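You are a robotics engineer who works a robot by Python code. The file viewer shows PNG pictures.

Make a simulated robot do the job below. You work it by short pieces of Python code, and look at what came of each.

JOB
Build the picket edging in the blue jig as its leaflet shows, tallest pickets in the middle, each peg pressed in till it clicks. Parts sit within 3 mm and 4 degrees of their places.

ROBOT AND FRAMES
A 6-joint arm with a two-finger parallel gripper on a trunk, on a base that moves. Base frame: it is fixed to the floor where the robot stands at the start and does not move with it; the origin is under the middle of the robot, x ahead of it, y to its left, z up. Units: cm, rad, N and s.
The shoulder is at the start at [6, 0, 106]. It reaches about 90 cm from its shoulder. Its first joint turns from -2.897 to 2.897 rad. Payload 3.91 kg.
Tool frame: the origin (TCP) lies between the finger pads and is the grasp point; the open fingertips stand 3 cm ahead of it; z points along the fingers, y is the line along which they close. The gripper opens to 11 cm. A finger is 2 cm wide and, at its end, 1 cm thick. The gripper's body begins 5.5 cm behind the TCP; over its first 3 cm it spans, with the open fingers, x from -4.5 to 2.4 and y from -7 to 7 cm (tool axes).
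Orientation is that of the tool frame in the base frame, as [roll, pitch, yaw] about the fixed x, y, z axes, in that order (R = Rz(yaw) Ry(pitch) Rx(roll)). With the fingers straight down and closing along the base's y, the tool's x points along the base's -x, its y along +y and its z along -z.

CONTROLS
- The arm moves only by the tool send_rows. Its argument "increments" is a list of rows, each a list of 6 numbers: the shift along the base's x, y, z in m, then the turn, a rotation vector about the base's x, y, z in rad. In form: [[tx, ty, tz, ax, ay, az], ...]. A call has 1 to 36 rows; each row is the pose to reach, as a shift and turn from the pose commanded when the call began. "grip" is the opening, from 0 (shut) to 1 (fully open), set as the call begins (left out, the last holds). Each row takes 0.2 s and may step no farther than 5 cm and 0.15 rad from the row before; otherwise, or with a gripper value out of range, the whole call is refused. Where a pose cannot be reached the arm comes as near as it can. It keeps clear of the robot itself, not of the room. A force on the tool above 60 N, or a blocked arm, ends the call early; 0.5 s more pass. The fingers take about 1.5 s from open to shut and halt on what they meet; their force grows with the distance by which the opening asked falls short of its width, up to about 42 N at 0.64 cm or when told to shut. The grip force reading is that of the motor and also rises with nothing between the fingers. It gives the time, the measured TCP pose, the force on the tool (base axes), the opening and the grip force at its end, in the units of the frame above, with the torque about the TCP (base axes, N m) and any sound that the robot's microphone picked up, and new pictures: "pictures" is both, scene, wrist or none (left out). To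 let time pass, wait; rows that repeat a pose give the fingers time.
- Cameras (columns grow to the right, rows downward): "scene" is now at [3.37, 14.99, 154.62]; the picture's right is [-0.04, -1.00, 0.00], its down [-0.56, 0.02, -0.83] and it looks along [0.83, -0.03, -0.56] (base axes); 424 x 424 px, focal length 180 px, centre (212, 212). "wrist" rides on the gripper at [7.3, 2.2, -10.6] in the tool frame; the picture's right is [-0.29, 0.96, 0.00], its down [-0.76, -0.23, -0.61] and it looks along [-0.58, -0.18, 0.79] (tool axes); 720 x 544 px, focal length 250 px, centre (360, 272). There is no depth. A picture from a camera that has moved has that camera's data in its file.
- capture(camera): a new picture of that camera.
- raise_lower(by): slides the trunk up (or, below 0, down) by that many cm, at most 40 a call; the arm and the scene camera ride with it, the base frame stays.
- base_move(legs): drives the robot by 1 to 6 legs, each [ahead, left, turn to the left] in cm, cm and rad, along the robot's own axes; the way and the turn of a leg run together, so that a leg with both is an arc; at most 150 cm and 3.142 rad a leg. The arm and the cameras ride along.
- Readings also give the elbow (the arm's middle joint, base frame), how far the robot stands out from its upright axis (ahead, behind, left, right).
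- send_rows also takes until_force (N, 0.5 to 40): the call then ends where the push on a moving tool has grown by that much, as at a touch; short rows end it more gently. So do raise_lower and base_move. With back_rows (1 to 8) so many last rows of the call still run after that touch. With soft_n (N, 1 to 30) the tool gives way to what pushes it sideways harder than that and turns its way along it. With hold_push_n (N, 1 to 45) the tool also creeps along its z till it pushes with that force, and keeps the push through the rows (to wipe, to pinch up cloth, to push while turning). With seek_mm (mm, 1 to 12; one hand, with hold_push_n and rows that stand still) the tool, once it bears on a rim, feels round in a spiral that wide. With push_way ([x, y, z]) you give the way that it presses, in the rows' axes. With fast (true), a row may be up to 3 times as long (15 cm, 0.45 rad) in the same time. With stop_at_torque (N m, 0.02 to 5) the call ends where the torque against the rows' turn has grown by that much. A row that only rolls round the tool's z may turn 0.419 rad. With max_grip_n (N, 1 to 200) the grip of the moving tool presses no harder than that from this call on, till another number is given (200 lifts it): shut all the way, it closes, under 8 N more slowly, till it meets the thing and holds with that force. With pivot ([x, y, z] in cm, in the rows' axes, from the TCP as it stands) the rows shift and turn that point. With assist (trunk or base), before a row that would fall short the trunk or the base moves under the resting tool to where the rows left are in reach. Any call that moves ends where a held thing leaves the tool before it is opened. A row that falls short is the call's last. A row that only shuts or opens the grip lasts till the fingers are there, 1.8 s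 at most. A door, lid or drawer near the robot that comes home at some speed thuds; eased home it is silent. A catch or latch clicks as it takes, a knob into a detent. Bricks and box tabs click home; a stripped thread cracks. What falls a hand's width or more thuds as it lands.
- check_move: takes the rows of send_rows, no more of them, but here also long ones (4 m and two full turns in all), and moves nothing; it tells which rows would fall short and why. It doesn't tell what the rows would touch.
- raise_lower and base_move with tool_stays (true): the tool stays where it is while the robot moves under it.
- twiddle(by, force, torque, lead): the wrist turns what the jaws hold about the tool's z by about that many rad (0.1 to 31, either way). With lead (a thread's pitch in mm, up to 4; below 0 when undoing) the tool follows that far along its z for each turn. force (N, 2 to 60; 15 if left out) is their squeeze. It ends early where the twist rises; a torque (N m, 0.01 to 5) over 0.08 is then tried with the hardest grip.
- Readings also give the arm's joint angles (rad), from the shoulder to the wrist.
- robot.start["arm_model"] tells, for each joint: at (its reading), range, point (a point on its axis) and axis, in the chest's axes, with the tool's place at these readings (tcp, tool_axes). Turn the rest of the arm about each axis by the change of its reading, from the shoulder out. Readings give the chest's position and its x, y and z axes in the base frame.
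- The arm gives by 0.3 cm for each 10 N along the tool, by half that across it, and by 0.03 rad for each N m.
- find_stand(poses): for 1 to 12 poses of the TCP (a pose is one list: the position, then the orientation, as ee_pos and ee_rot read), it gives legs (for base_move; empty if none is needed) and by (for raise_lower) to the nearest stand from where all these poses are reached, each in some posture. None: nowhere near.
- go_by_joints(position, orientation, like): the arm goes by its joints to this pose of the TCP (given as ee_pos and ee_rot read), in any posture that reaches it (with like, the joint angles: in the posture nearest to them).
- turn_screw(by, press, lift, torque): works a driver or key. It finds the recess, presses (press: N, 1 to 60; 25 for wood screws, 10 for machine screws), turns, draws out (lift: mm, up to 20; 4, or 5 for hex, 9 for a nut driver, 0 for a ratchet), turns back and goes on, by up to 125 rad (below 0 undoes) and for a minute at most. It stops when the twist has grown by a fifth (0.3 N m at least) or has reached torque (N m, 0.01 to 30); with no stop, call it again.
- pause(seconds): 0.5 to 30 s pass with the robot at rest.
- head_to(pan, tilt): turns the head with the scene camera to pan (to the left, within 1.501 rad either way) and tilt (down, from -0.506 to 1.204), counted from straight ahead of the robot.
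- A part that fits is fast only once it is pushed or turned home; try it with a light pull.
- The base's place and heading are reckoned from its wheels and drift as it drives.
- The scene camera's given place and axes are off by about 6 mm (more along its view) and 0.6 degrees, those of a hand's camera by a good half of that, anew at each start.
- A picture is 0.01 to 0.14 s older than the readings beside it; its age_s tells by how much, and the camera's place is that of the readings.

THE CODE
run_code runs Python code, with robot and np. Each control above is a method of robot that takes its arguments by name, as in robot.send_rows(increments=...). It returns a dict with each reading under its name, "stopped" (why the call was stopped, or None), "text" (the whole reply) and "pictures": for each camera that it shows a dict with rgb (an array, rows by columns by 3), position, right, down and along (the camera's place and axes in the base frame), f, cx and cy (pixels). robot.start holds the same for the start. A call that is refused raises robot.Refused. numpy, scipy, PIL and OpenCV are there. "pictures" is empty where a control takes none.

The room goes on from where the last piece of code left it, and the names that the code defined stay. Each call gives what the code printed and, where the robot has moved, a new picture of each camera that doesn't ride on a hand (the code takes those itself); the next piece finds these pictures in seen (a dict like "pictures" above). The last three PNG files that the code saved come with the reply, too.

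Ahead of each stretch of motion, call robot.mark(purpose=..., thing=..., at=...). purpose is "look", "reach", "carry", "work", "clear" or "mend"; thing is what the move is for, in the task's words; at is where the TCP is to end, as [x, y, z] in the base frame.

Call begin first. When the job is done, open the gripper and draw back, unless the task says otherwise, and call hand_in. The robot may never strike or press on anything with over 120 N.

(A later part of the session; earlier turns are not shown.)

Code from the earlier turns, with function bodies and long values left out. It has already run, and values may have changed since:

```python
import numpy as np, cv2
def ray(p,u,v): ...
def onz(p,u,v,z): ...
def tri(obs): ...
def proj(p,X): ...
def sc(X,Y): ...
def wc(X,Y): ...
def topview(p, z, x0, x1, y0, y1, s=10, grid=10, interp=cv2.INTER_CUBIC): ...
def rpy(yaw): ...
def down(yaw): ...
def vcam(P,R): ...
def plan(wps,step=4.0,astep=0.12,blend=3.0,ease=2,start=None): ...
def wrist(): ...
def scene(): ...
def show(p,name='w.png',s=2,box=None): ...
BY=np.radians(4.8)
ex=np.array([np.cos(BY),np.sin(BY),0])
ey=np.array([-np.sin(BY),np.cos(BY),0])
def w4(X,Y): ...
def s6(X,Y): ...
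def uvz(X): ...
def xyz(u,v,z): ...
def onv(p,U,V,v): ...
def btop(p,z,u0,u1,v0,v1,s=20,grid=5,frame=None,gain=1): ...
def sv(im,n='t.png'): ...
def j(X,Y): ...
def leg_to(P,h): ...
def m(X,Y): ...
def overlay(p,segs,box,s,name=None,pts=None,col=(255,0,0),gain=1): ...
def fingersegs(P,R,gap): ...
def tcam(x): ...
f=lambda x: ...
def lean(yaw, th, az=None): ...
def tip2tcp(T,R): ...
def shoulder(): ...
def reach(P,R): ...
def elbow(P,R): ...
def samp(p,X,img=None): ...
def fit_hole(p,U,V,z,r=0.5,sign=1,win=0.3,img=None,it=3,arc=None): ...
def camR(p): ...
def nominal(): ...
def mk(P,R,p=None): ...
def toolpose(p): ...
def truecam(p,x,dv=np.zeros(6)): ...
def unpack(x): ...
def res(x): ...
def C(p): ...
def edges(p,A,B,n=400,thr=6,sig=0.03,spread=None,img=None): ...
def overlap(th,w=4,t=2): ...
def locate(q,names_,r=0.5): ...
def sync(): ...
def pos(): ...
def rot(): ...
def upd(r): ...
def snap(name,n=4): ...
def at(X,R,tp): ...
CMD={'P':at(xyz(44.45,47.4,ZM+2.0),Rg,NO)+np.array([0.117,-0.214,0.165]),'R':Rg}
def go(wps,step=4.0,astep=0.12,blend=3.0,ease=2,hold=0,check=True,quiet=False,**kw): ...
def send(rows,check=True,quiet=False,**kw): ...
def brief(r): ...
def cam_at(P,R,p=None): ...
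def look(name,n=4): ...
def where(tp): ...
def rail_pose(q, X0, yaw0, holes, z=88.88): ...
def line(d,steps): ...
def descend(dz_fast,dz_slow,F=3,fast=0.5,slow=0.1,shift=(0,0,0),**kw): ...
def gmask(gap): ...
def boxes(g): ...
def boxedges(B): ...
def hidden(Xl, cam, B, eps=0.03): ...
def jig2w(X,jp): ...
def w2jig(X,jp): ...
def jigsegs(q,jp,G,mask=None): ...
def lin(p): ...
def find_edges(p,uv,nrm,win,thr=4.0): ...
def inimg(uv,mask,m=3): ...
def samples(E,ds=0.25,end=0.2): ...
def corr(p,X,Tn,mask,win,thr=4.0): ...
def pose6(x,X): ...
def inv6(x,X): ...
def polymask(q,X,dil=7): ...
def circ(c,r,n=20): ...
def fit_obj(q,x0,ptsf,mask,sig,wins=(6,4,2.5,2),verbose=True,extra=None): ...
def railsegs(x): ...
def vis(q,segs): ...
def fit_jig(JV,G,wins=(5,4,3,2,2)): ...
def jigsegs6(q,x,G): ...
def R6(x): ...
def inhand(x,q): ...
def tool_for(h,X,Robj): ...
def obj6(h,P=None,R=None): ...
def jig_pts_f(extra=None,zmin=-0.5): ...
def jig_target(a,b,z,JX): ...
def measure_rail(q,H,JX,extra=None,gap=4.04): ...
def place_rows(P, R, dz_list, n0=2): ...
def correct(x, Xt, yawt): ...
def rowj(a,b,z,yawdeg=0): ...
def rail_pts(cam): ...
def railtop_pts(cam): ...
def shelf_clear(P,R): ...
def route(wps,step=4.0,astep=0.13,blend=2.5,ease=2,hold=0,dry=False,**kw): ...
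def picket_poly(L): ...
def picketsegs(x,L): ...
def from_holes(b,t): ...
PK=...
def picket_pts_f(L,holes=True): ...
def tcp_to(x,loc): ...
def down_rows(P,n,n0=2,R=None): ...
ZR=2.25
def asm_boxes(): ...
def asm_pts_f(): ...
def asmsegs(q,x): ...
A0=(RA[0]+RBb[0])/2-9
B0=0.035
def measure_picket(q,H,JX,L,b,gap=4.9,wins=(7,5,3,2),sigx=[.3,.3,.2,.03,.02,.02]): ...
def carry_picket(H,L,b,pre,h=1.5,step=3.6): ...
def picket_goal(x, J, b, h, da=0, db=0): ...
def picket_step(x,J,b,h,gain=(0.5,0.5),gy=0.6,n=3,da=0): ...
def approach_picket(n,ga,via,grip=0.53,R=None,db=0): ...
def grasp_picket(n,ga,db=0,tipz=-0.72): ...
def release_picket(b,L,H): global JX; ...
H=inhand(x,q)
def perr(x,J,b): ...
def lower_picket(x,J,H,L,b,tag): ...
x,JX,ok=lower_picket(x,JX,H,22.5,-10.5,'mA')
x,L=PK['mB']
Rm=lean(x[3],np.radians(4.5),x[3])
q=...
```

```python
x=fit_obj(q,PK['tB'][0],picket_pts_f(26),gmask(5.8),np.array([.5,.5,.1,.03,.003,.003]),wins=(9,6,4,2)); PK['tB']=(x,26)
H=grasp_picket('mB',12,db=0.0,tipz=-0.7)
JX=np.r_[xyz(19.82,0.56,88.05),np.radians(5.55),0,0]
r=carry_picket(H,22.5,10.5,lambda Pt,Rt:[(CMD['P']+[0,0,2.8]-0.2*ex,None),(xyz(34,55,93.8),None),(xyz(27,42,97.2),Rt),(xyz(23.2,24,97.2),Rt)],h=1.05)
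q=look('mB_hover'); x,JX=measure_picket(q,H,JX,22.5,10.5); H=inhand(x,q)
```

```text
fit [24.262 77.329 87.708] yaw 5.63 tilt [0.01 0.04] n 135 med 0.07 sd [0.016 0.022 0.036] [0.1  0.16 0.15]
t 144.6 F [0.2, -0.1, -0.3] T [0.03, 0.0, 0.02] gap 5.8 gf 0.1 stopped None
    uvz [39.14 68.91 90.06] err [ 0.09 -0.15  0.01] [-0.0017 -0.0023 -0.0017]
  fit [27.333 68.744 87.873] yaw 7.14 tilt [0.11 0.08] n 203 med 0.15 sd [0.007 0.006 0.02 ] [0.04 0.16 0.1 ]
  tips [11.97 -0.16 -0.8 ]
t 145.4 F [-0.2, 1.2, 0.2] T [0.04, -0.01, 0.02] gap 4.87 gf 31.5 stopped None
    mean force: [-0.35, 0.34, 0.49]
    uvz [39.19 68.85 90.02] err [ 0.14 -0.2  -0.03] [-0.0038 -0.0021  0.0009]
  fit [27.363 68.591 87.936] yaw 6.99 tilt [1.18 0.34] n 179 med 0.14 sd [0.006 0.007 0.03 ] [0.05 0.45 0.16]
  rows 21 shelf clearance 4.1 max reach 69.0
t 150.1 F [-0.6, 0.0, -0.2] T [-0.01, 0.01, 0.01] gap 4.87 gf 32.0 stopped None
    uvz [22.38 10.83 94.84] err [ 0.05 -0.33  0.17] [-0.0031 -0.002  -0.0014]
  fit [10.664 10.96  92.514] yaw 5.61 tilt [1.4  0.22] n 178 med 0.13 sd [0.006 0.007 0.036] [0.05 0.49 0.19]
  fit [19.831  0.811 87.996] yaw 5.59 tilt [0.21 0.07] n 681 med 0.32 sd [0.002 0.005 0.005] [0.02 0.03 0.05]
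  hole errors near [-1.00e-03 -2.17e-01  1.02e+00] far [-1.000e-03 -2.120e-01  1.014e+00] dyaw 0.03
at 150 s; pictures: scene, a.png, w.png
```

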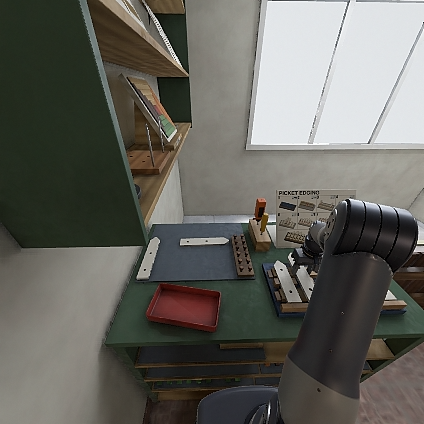

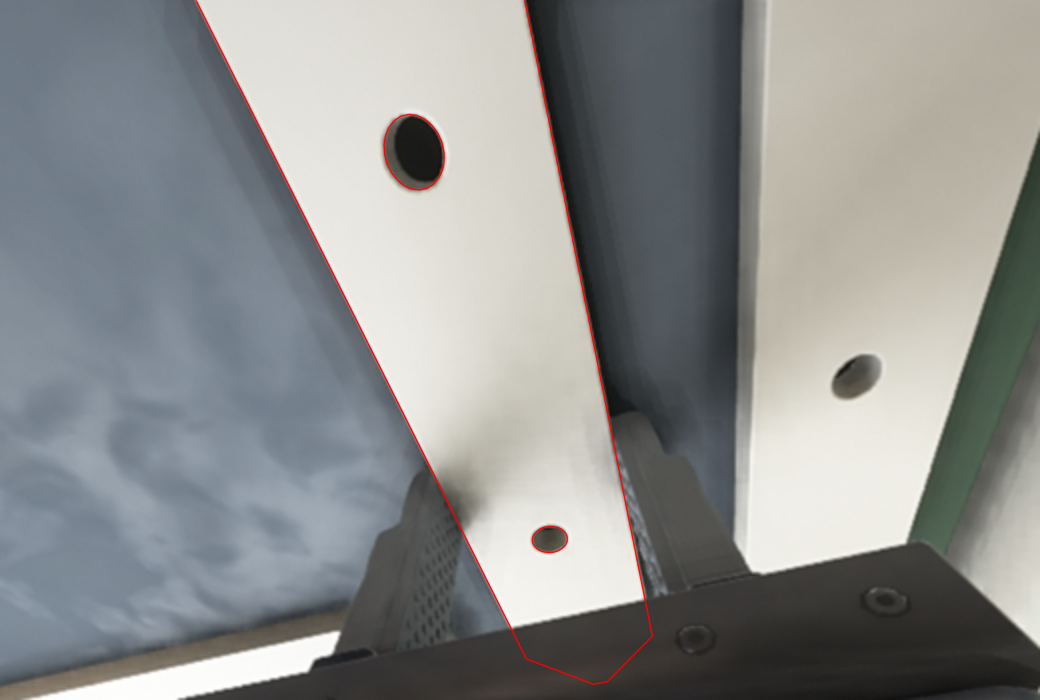

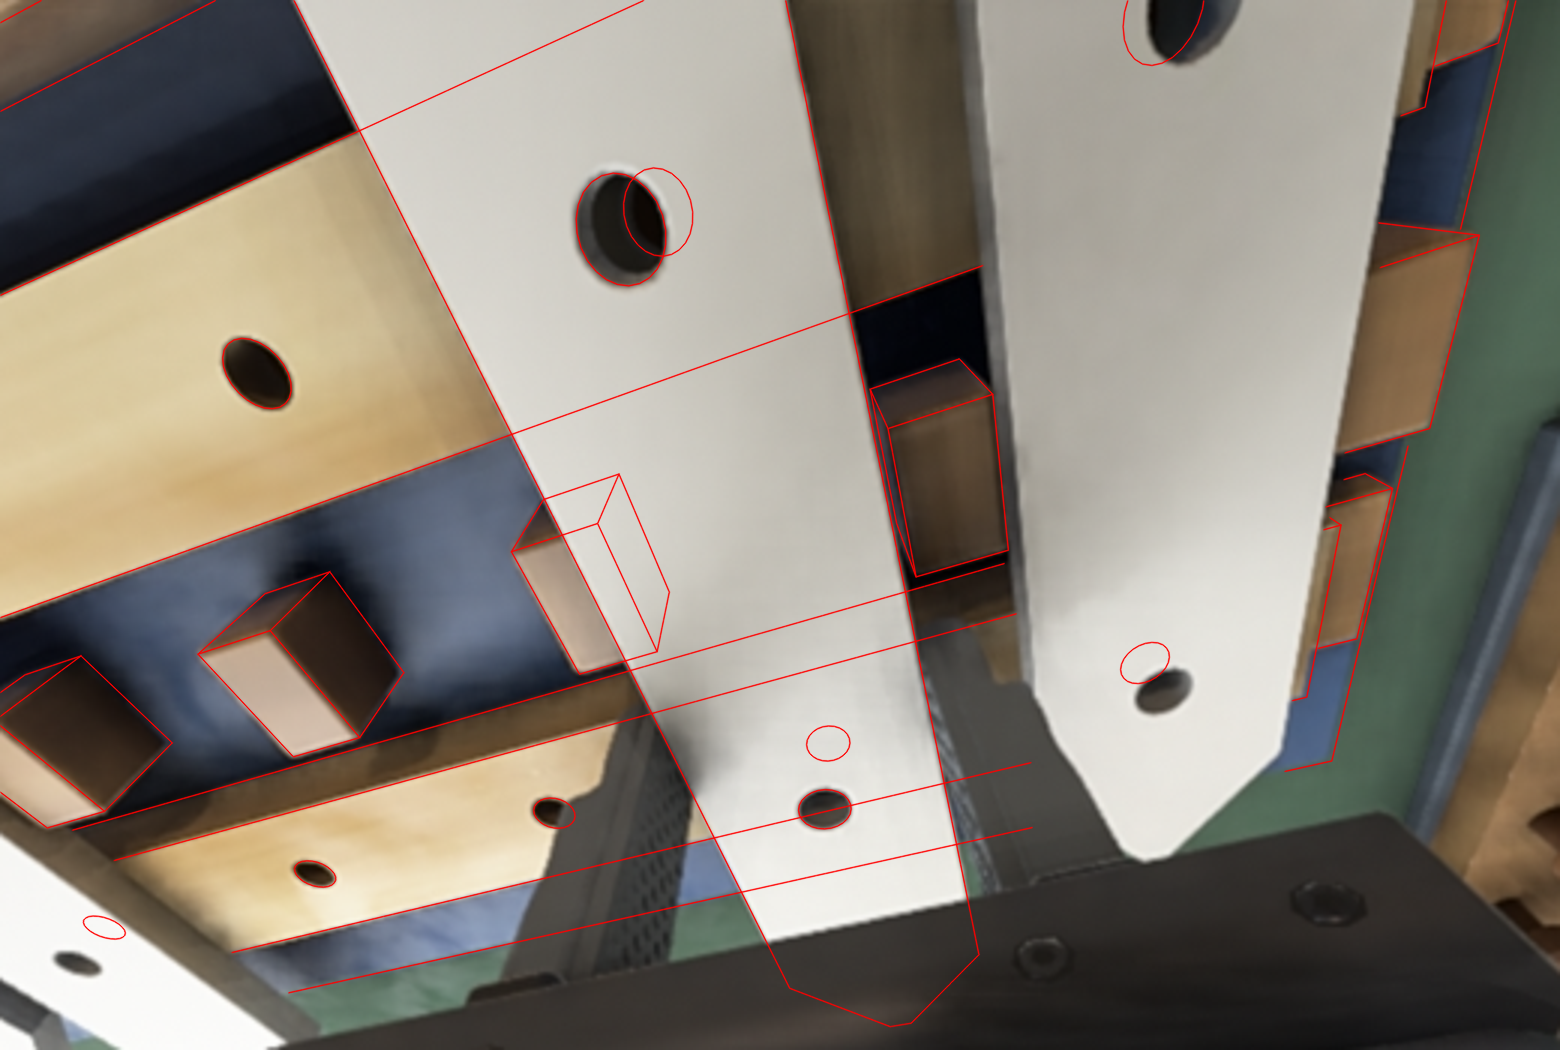

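```python
def lower_picket(x,J,H,L,b,tag):
    e=perr(x,J,b)
    if abs(e[1])>0.12 or abs(e[0])>0.15:
        r=send(picket_step(x,J,b-0.01,0.72,gain=(0.7,0.7),gy=0.5,n=2))
        q=look(tag+'_1'); x,J=measure_picket(q,H,J,L,b,wins=(5,3,2))
    r=send(picket_step(x,J,b-0.01,0.1,gain=(0.6,0.6),gy=0.5,n=5),until_force=4)
    q=look(tag+'_2'); x,J=measure_picket(q,H,J,L,b,wins=(5,3,2)); e=perr(x,J,b)
    if e[2]>0.45: print('not between the posts'); return x,J,False
    r=send(picket_step(x,J,b-0.02,-0.02,gain=(0.6,0.7),gy=0.5,n=2),until_force=4)
    q=look(tag+'_3'); x,J=measure_picket(q,H,J,L,b,wins=(4,3,2)); e=perr(x,J,b)
    return x,J,(abs(e[0])<0.07 and abs(e[1]+0.02)<0.075 and e[2]<0.12)
x,JX,ok=lower_picket(x,JX,H,22.5,10.5,'mB'); print(ok)
```

```text
t 151.7 F [-0.1, -0.3, -1.7] T [-0.01, -0.04, -0.04] gap 4.87 gf 31.3 stopped None
    uvz [22.25 11.31 94.5 ] err [-0.12  0.    0.14] [-0.0014  0.0006 -0.002 ]
  fit [10.663 11.108 92.248] yaw 5.58 tilt [1.75 0.37] n 178 med 0.12 sd [0.006 0.007 0.036] [0.05 0.49 0.19]
  fit [19.914  0.639 87.991] yaw 5.58 tilt [0.25 0.09] n 683 med 0.3 sd [0.003 0.005 0.005] [0.02 0.03 0.05]
  hole errors near [-0.086  0.11   0.739] far [-0.086  0.11   0.716] dyaw -0.0
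t 153.1 F [-0.1, 0.1, 0.0] T [0.02, 0.02, 0.0] gap 4.87 gf 31.9 stopped None
    uvz [22.3  11.14 93.8 ] err [-0.11 -0.1   0.06] [-0.0014 -0.001  -0.0002]
  fit [10.715 11.033 91.609] yaw 5.59 tilt [1.75 0.33] n 178 med 0.13 sd [0.006 0.007 0.036] [0.05 0.48 0.19]
  fit [19.927  0.615 88.062] yaw 5.56 tilt [0.25 0.07] n 679 med 0.31 sd [0.002 0.005 0.005] [0.02 0.03 0.05]
  hole errors near [-0.048  0.054  0.036] far [-0.048  0.06   0.016] dyaw 0.03
t 154.0 F [-0.9, 1.2, -1.2] T [0.0, -0.04, 0.0] gap 4.87 gf 30.9 stopped None
    uvz [22.42 11.07 93.75] err [-0.02 -0.1   0.06] [-0.0017 -0.0026  0.    ]
  fit [10.742 10.981 91.556] yaw 5.58 tilt [1.75 0.29] n 178 med 0.13 sd [0.006 0.007 0.036] [0.05 0.48 0.19]
  fit [19.845  0.713 88.109] yaw 5.56 tilt [0.23 0.16] n 677 med 0.31 sd [0.002 0.005 0.005] [0.02 0.03 0.05]
  hole errors near [ 0.055 -0.099 -0.067] far [ 0.055 -0.095 -0.064] dyaw 0.02
False
at 154 s; pictures: scene, w.png
```

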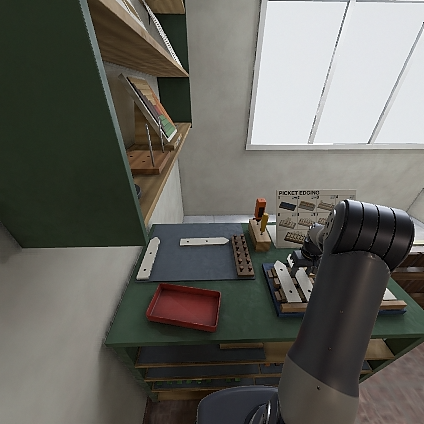

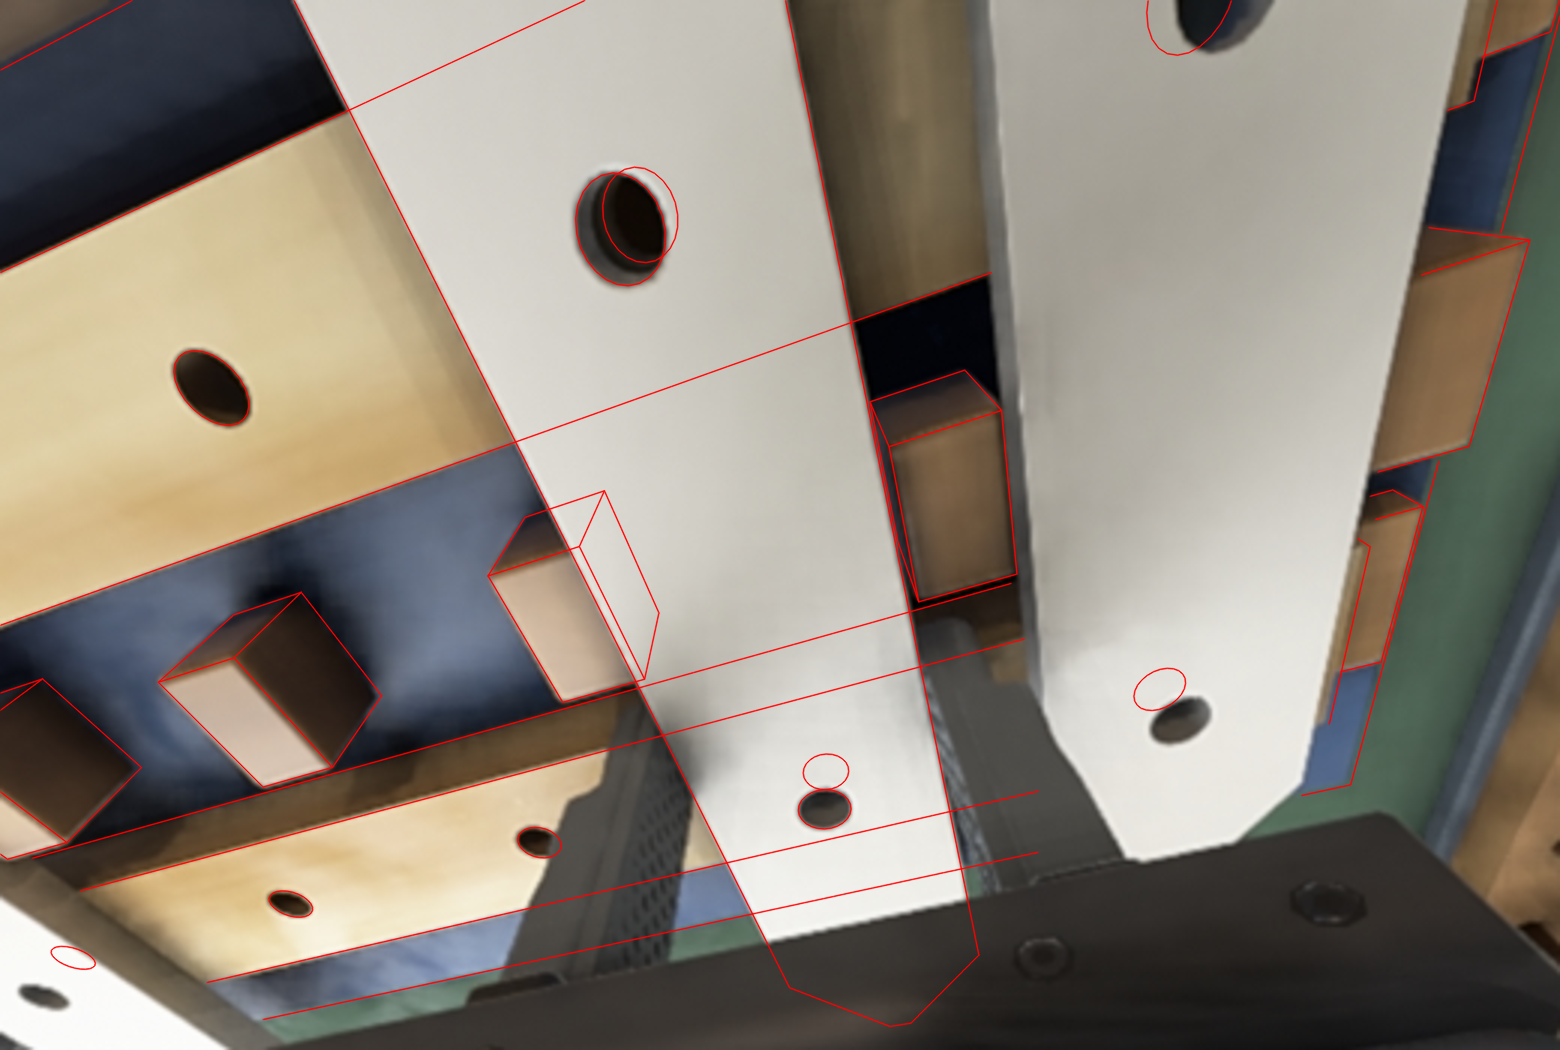

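```python
release_picket(10.5,22.5,H)
x,L=PK['tB']
for ga,th in [(12,10),(12,11),(6.2,0)]:
    Rm=lean(x[3],np.radians(th),x[3]); P=tip2tcp(pose6(x,np.array([ga,0,-0.7])),Rm); print(ga,th,reach(P,Rm),reach(P+[0,0,4.2],Rm),shelf_clear(P+[0,0,4],Rm))
```

```text
t 154.6 F [0.8, 0.8, 0.5] T [0.02, 0.03, -0.01] gap 5.72 gf 0.1 stopped None
    mean force: [0.28, 0.1, -0.46]
    uvz [22.41 11.05 93.71] err [-0.03 -0.12  0.02] [-0.0016 -0.0016 -0.0003]
  fit [10.754 11.001 91.517] yaw 5.6 tilt [1.52 0.01] n 216 med 0.15 sd [0.006 0.006 0.034] [0.04 0.46 0.17]
  fit [19.898  0.731 88.125] yaw 5.59 tilt [0.22 0.08] n 674 med 0.31 sd [0.002 0.005 0.005] [0.02 0.03 0.05]
  hole errors near [ 0.03  -0.1   -0.094] far [ 0.03  -0.098 -0.06 ] dyaw 0.01
12 10 69.55650806868253 69.93096743850526 8.216421451407633
12 11 69.23518882980785 69.60686690294067 7.041810078782272
6.2 0 68.23449727264246 68.63823985604101 4.3739000918579665
at 155 s; pictures: scene, w.png
```

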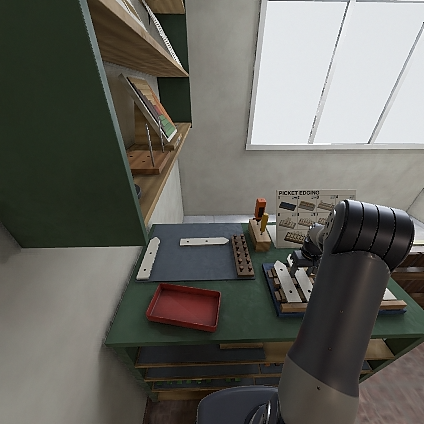

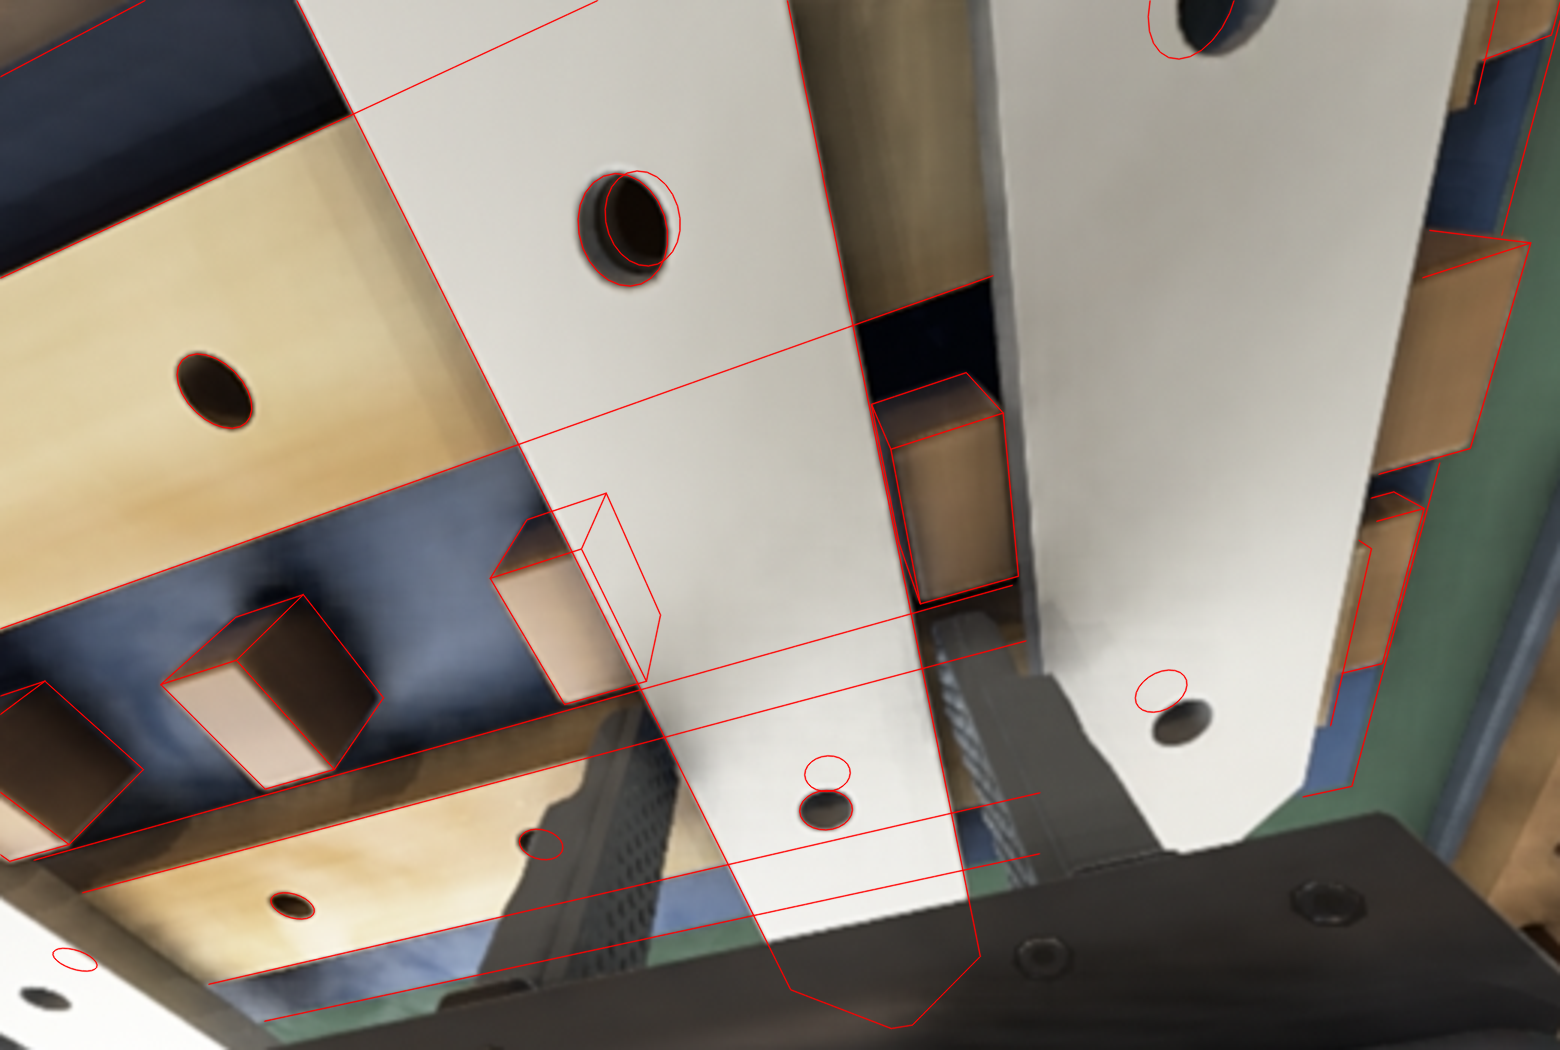

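```python
Rm=lean(x[3],np.radians(11),x[3])
q=approach_picket('tB',12,lambda P,R:[(xyz(24.5,24,97.0),None),(xyz(29,42,96.5),R),(P+[0,0,2.2]-8*ey-1.5*ex,R)],grip=0.53,R=Rm)
```

```text
rows 21 shelf clearance 0.6 max reach 69.5
Traceback (most recent call last):
  File "code78", line 3, in <module>
    q=approach_picket('tB',12,lambda P,R:[(xyz(24.5,24,97.0),None),(xyz(29,42,96.5),R),(P+[0,0,2.2]-8*ey-1.5*ex,R)],grip=0.53,R=Rm)
  File "code67", line 9, in approach_picket
    r=route([(CMD['P']+[0,0,3.2],None)]+via(P,R)+[(P+[0,0,2.0],R),(P,R)],blend=1.5,grip=grip)
  File "code58", line 11, in route
    assert cl>1.5
           ^^^^^^
AssertionError
at 155 s; pictures: none, as the robot has not moved
```

```python
x,L=PK['tB']; P=tip2tcp(pose6(x,np.array([12,0,1.5])),Rm); print(uvz(P))
via=lambda P,R:[(xyz(24.5,24,97.0),None),(xyz(33,42,96.0),R),(xyz(41.5,58,94.0),R),(xyz(39,70,94.0),R)]
route([(CMD['P']+[0,0,3.2],None)]+via(P,Rm)+[(P+[0,0,2.0],Rm),(P,Rm)],blend=1.5,dry=True)
q=approach_picket('tB',12,via,grip=0.53,R=Rm)
```

```text
[35.68961431 77.49342468 92.38748942]
  rows 22 shelf clearance 4.4 max reach 69.5
  rows 22 shelf clearance 4.4 max reach 69.5
t 160.1 F [0.1, 0.4, 0.4] T [0.0, -0.02, -0.02] gap 5.83 gf 0.0 stopped None
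    uvz [35.66 77.54 92.6 ] err [-0.03  0.04  0.21] [ 0.0009 -0.003  -0.0001]
  fit [24.315 77.228 87.69 ] yaw 5.66 tilt [-0.    0.11] n 273 med 0.14 sd [0.006 0.006 0.023] [0.03 0.16 0.11]
  tips in picket [11.95  0.1   1.78]
at 160 s; pictures: scene, w.png
```

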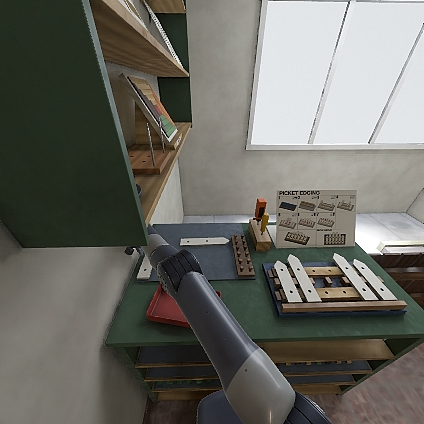

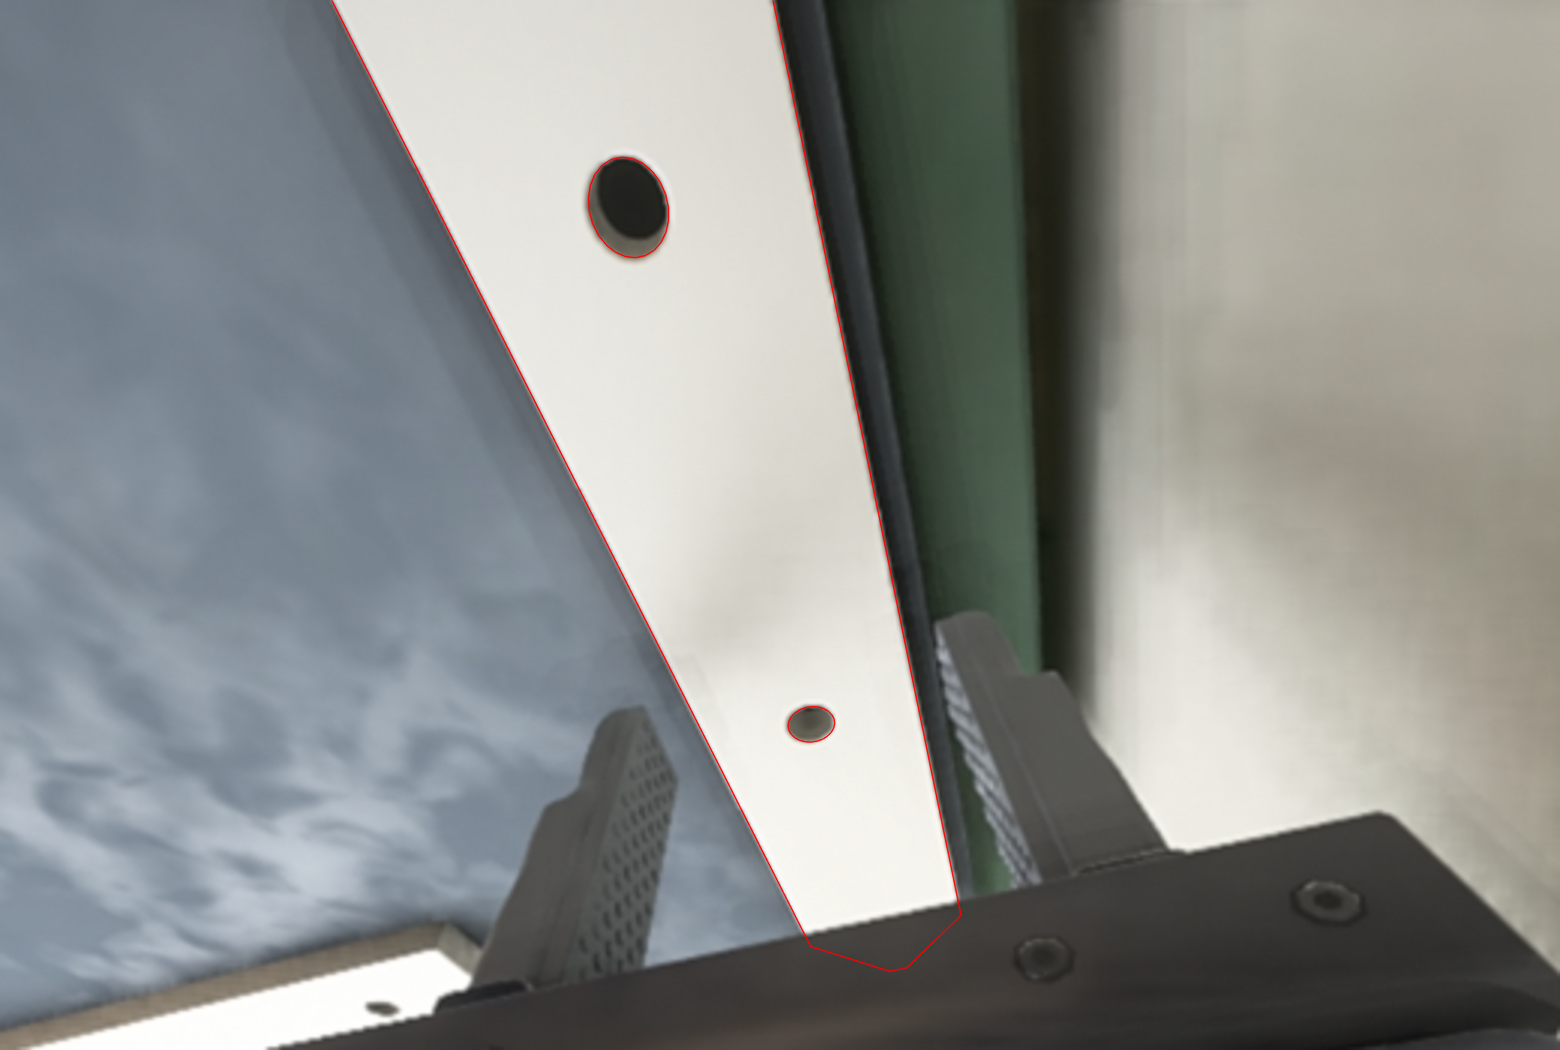

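```python
H=grasp_picket('tB',12,db=0.0,tipz=-0.58)
JX=np.r_[xyz(19.85,0.62,88.05),np.radians(5.58),0,0]
r=carry_picket(H,26,3.5,lambda Pt,Rt:[(CMD['P']+[0,0,3.0]-0.2*ex,None),(xyz(39,68,93.6),None),(xyz(40,56,94.2),None),(xyz(24,42,97.2),Rt),(xyz(22.3,32,97.2),Rt)],h=1.05,step=3.8)
q=look('tB_hover'); x,JX=measure_picket(q,H,JX,26,3.5); H=inhand(x,q)
```

```text
t 161.7 F [0.2, 0.8, 0.1] T [-0.01, -0.01, 0.01] gap 5.83 gf 0.1 stopped None
    uvz [35.79 77.38 90.12] err [ 0.05 -0.01  0.09] [ 0.0002 -0.003  -0.0012]
  fit [24.355 77.333 87.81 ] yaw 5.58 tilt [0.03 0.12] n 223 med 0.13 sd [0.005 0.005 0.018] [0.04 0.16 0.09]
  tips [11.96 -0.09 -0.7 ]
t 162.5 F [0.2, 1.1, 0.2] T [0.06, -0.03, -0.01] gap 4.92 gf 32.6 stopped None
    mean force: [0.23, -0.06, 0.54]
    uvz [35.81 77.35 90.11] err [ 0.07 -0.04  0.08] [-0.0008 -0.0025 -0.0009]
  fit [24.351 77.196 87.871] yaw 5.71 tilt [0.66 0.29] n 185 med 0.1 sd [0.006 0.006 0.026] [0.05 0.44 0.14]
  rows 25 shelf clearance 3.8 max reach 69.0
t 168.6 F [-0.2, 0.0, -0.6] T [-0.01, -0.01, -0.01] gap 4.91 gf 32.4 stopped None
    uvz [22.14  4.24 94.61] err [-0.02  0.03 -0.1 ] [ 0.0007 -0.0005  0.001 ]
  fit [10.781  4.009 92.477] yaw 5.68 tilt [0.61 0.02] n 181 med 0.11 sd [0.007 0.007 0.031] [0.05 0.48 0.16]
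  fit [19.737  0.642 88.26 ] yaw 5.43 tilt [-0.06  0.27] n 355 med 0.27 sd [0.004 0.008 0.008] [0.03 0.07 0.08]
  hole errors near [ 0.098 -0.041  0.748] far [0.098 0.003 0.803] dyaw 0.26
at 169 s; pictures: scene, a.png, w.png
```

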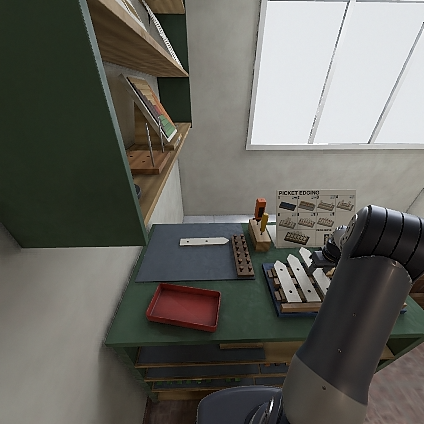

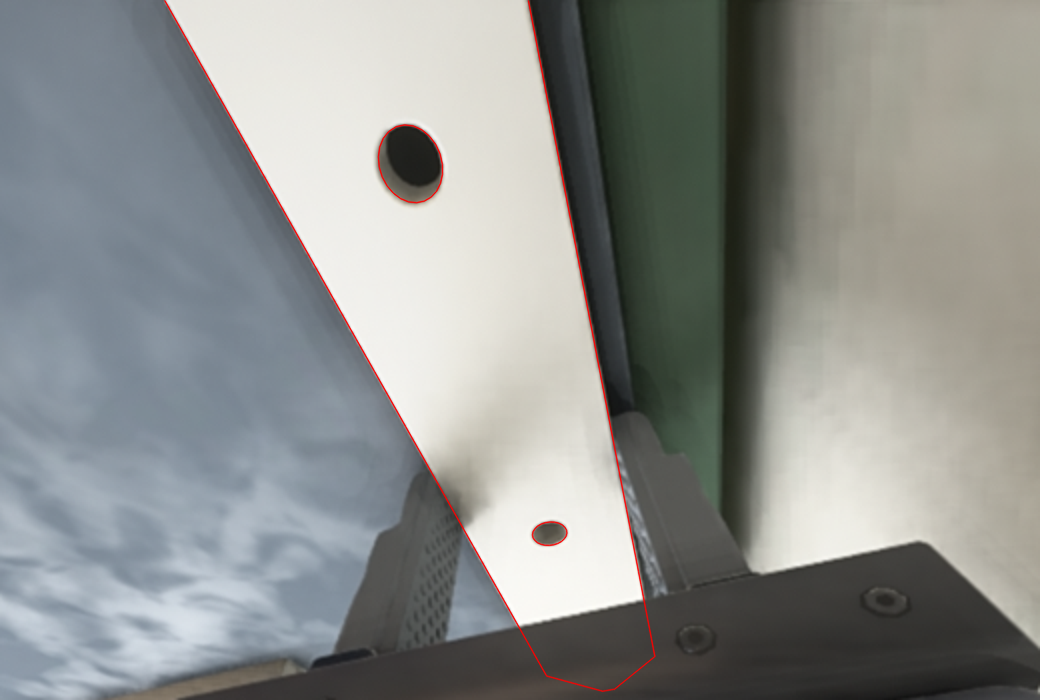

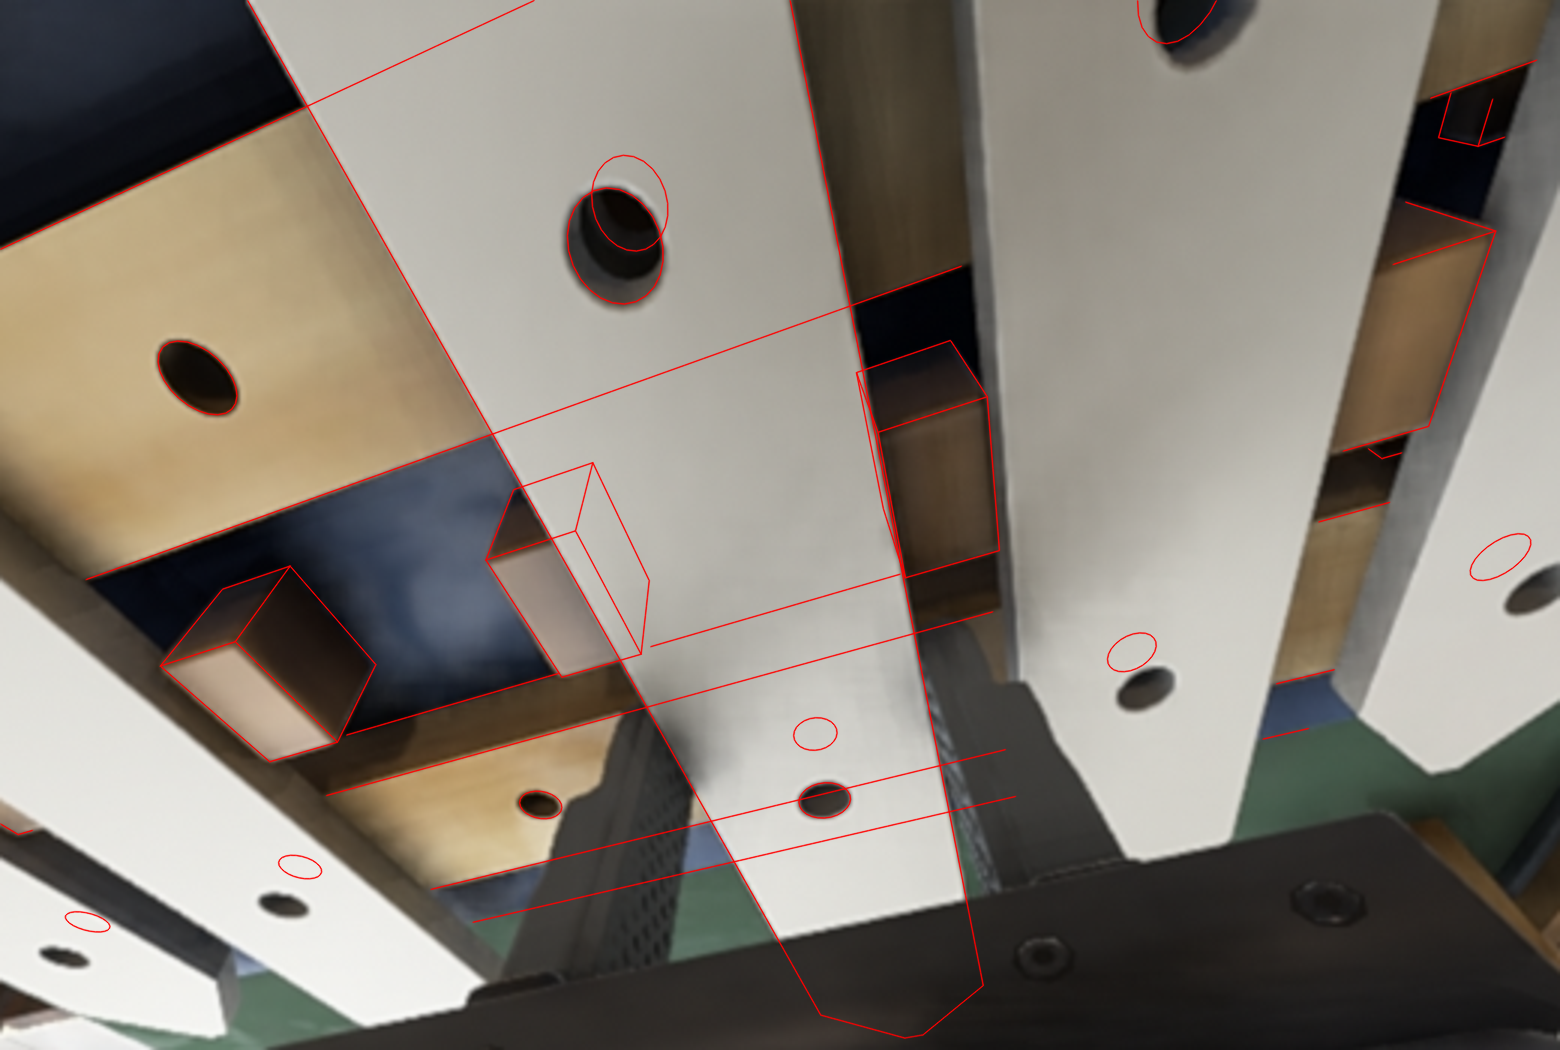

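```python
r=send(picket_step(x,JX,3.5,0.02,gain=(0.5,0.0),gy=0.3,n=6),until_force=4)
q=look('tB_2'); x,JX=measure_picket(q,H,JX,26,3.5,wins=(5,3,2))
```

```text
t 170.2 F [-0.7, -0.4, -1.8] T [-0.04, 0.01, 0.03] gap 4.91 gf 32.4 stopped None
    uvz [22.12  4.13 93.88] err [ 0.01 -0.07 -0.07] [ 0.0002 -0.0007  0.003 ]
  fit [10.73   4.019 91.724] yaw 5.62 tilt [0.69 0.04] n 181 med 0.13 sd [0.007 0.007 0.031] [0.05 0.48 0.16]
  fit [19.768  0.667 88.147] yaw 5.37 tilt [-0.04  0.49] n 338 med 0.28 sd [0.004 0.007 0.007] [0.03 0.07 0.08]
  hole errors near [ 0.006 -0.062  0.086] far [ 0.006 -0.019  0.177] dyaw 0.25
at 170 s; pictures: scene, w.png
```

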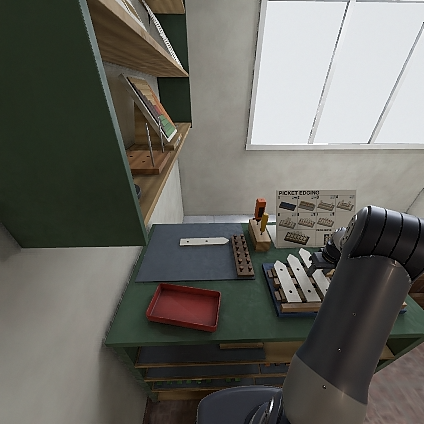

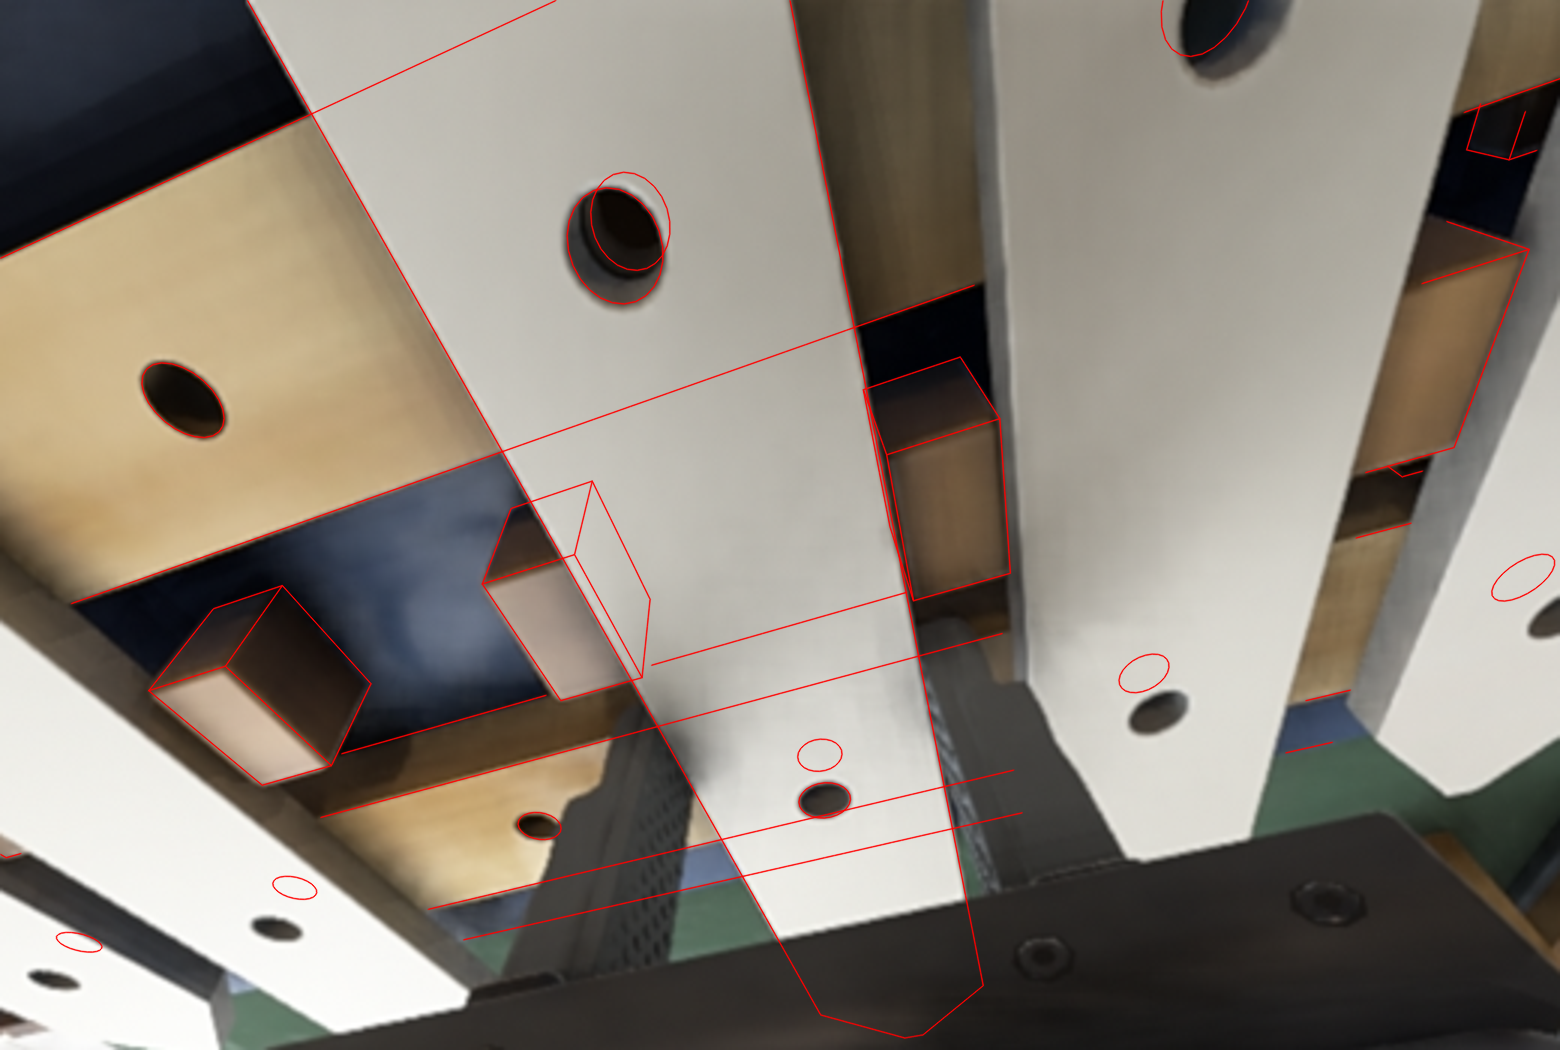

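```python
r=send([rowj(0,0,-0.08),rowj(0,0,-0.15)],until_force=4)
release_picket(3.5,26,H)
x,L=PK['tA']; Rm=lean(x[3],np.radians(4.3),x[3]+np.pi/2); P=tip2tcp(pose6(x,np.array([12,0,-0.6])),Rm); print(uvz(P),reach(P,Rm),reach(P+[0,0,4.1],Rm))
q=approach_picket('tA',12,lambda P,R:[(xyz(24,24,97.3),lean(np.radians(-20),0.1,BY)),(xyz(33,42,96.5),lean(np.radians(-70),0.08,BY))],grip=0.53,R=Rm)
```

```text
t 171.0 F [-0.3, 0.7, -0.5] T [0.01, 0.02, 0.03] gap 4.91 gf 32.0 stopped None
    uvz [22.28  4.08 93.77] err [ 0.17 -0.11 -0.04] [ 0.0004 -0.0019  0.0054]
t 171.6 F [-1.3, -0.2, 0.1] T [0.02, -0.01, 0.05] gap 5.68 gf 0.1 stopped None
    mean force: [-0.03, -0.2, 0.08]
    uvz [22.12  4.07 93.75] err [ 0.02 -0.14 -0.05] [ 0.0024 -0.0006 -0.0017]
  fit [10.766  3.991 91.497] yaw 5.84 tilt [ 0.74 -0.08] n 224 med 0.13 sd [0.007 0.006 0.03 ] [0.04 0.47 0.15]
  fit [19.813  0.638 88.156] yaw 5.74 tilt [-0.02  0.54] n 332 med 0.24 sd [0.004 0.007 0.007] [0.03 0.07 0.08]
  hole errors near [ 0.022 -0.011 -0.148] far [ 0.021  0.008 -0.026] dyaw 0.11
[46.18768568 52.16401497 90.27230824] 69.23235465278347 69.63087680398677
  rows 20 shelf clearance 10.7 max reach 69.5
t 176.6 F [-0.2, -0.2, -0.2] T [0.01, 0.02, -0.02] gap 5.79 gf 0.1 stopped None
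    uvz [46.14 52.04 92.3 ] err [-0.04 -0.12 -0.14] [-0.0028  0.0026 -0.0019]
  fit [45.973 63.977 88.   ] yaw -82.98 tilt [0.05 0.01] n 253 med 0.07 sd [0.005 0.006 0.023] [0.03 0.11 0.17]
  tips in picket [11.81 -0.02  1.45]
at 177 s; pictures: scene, w.png
```

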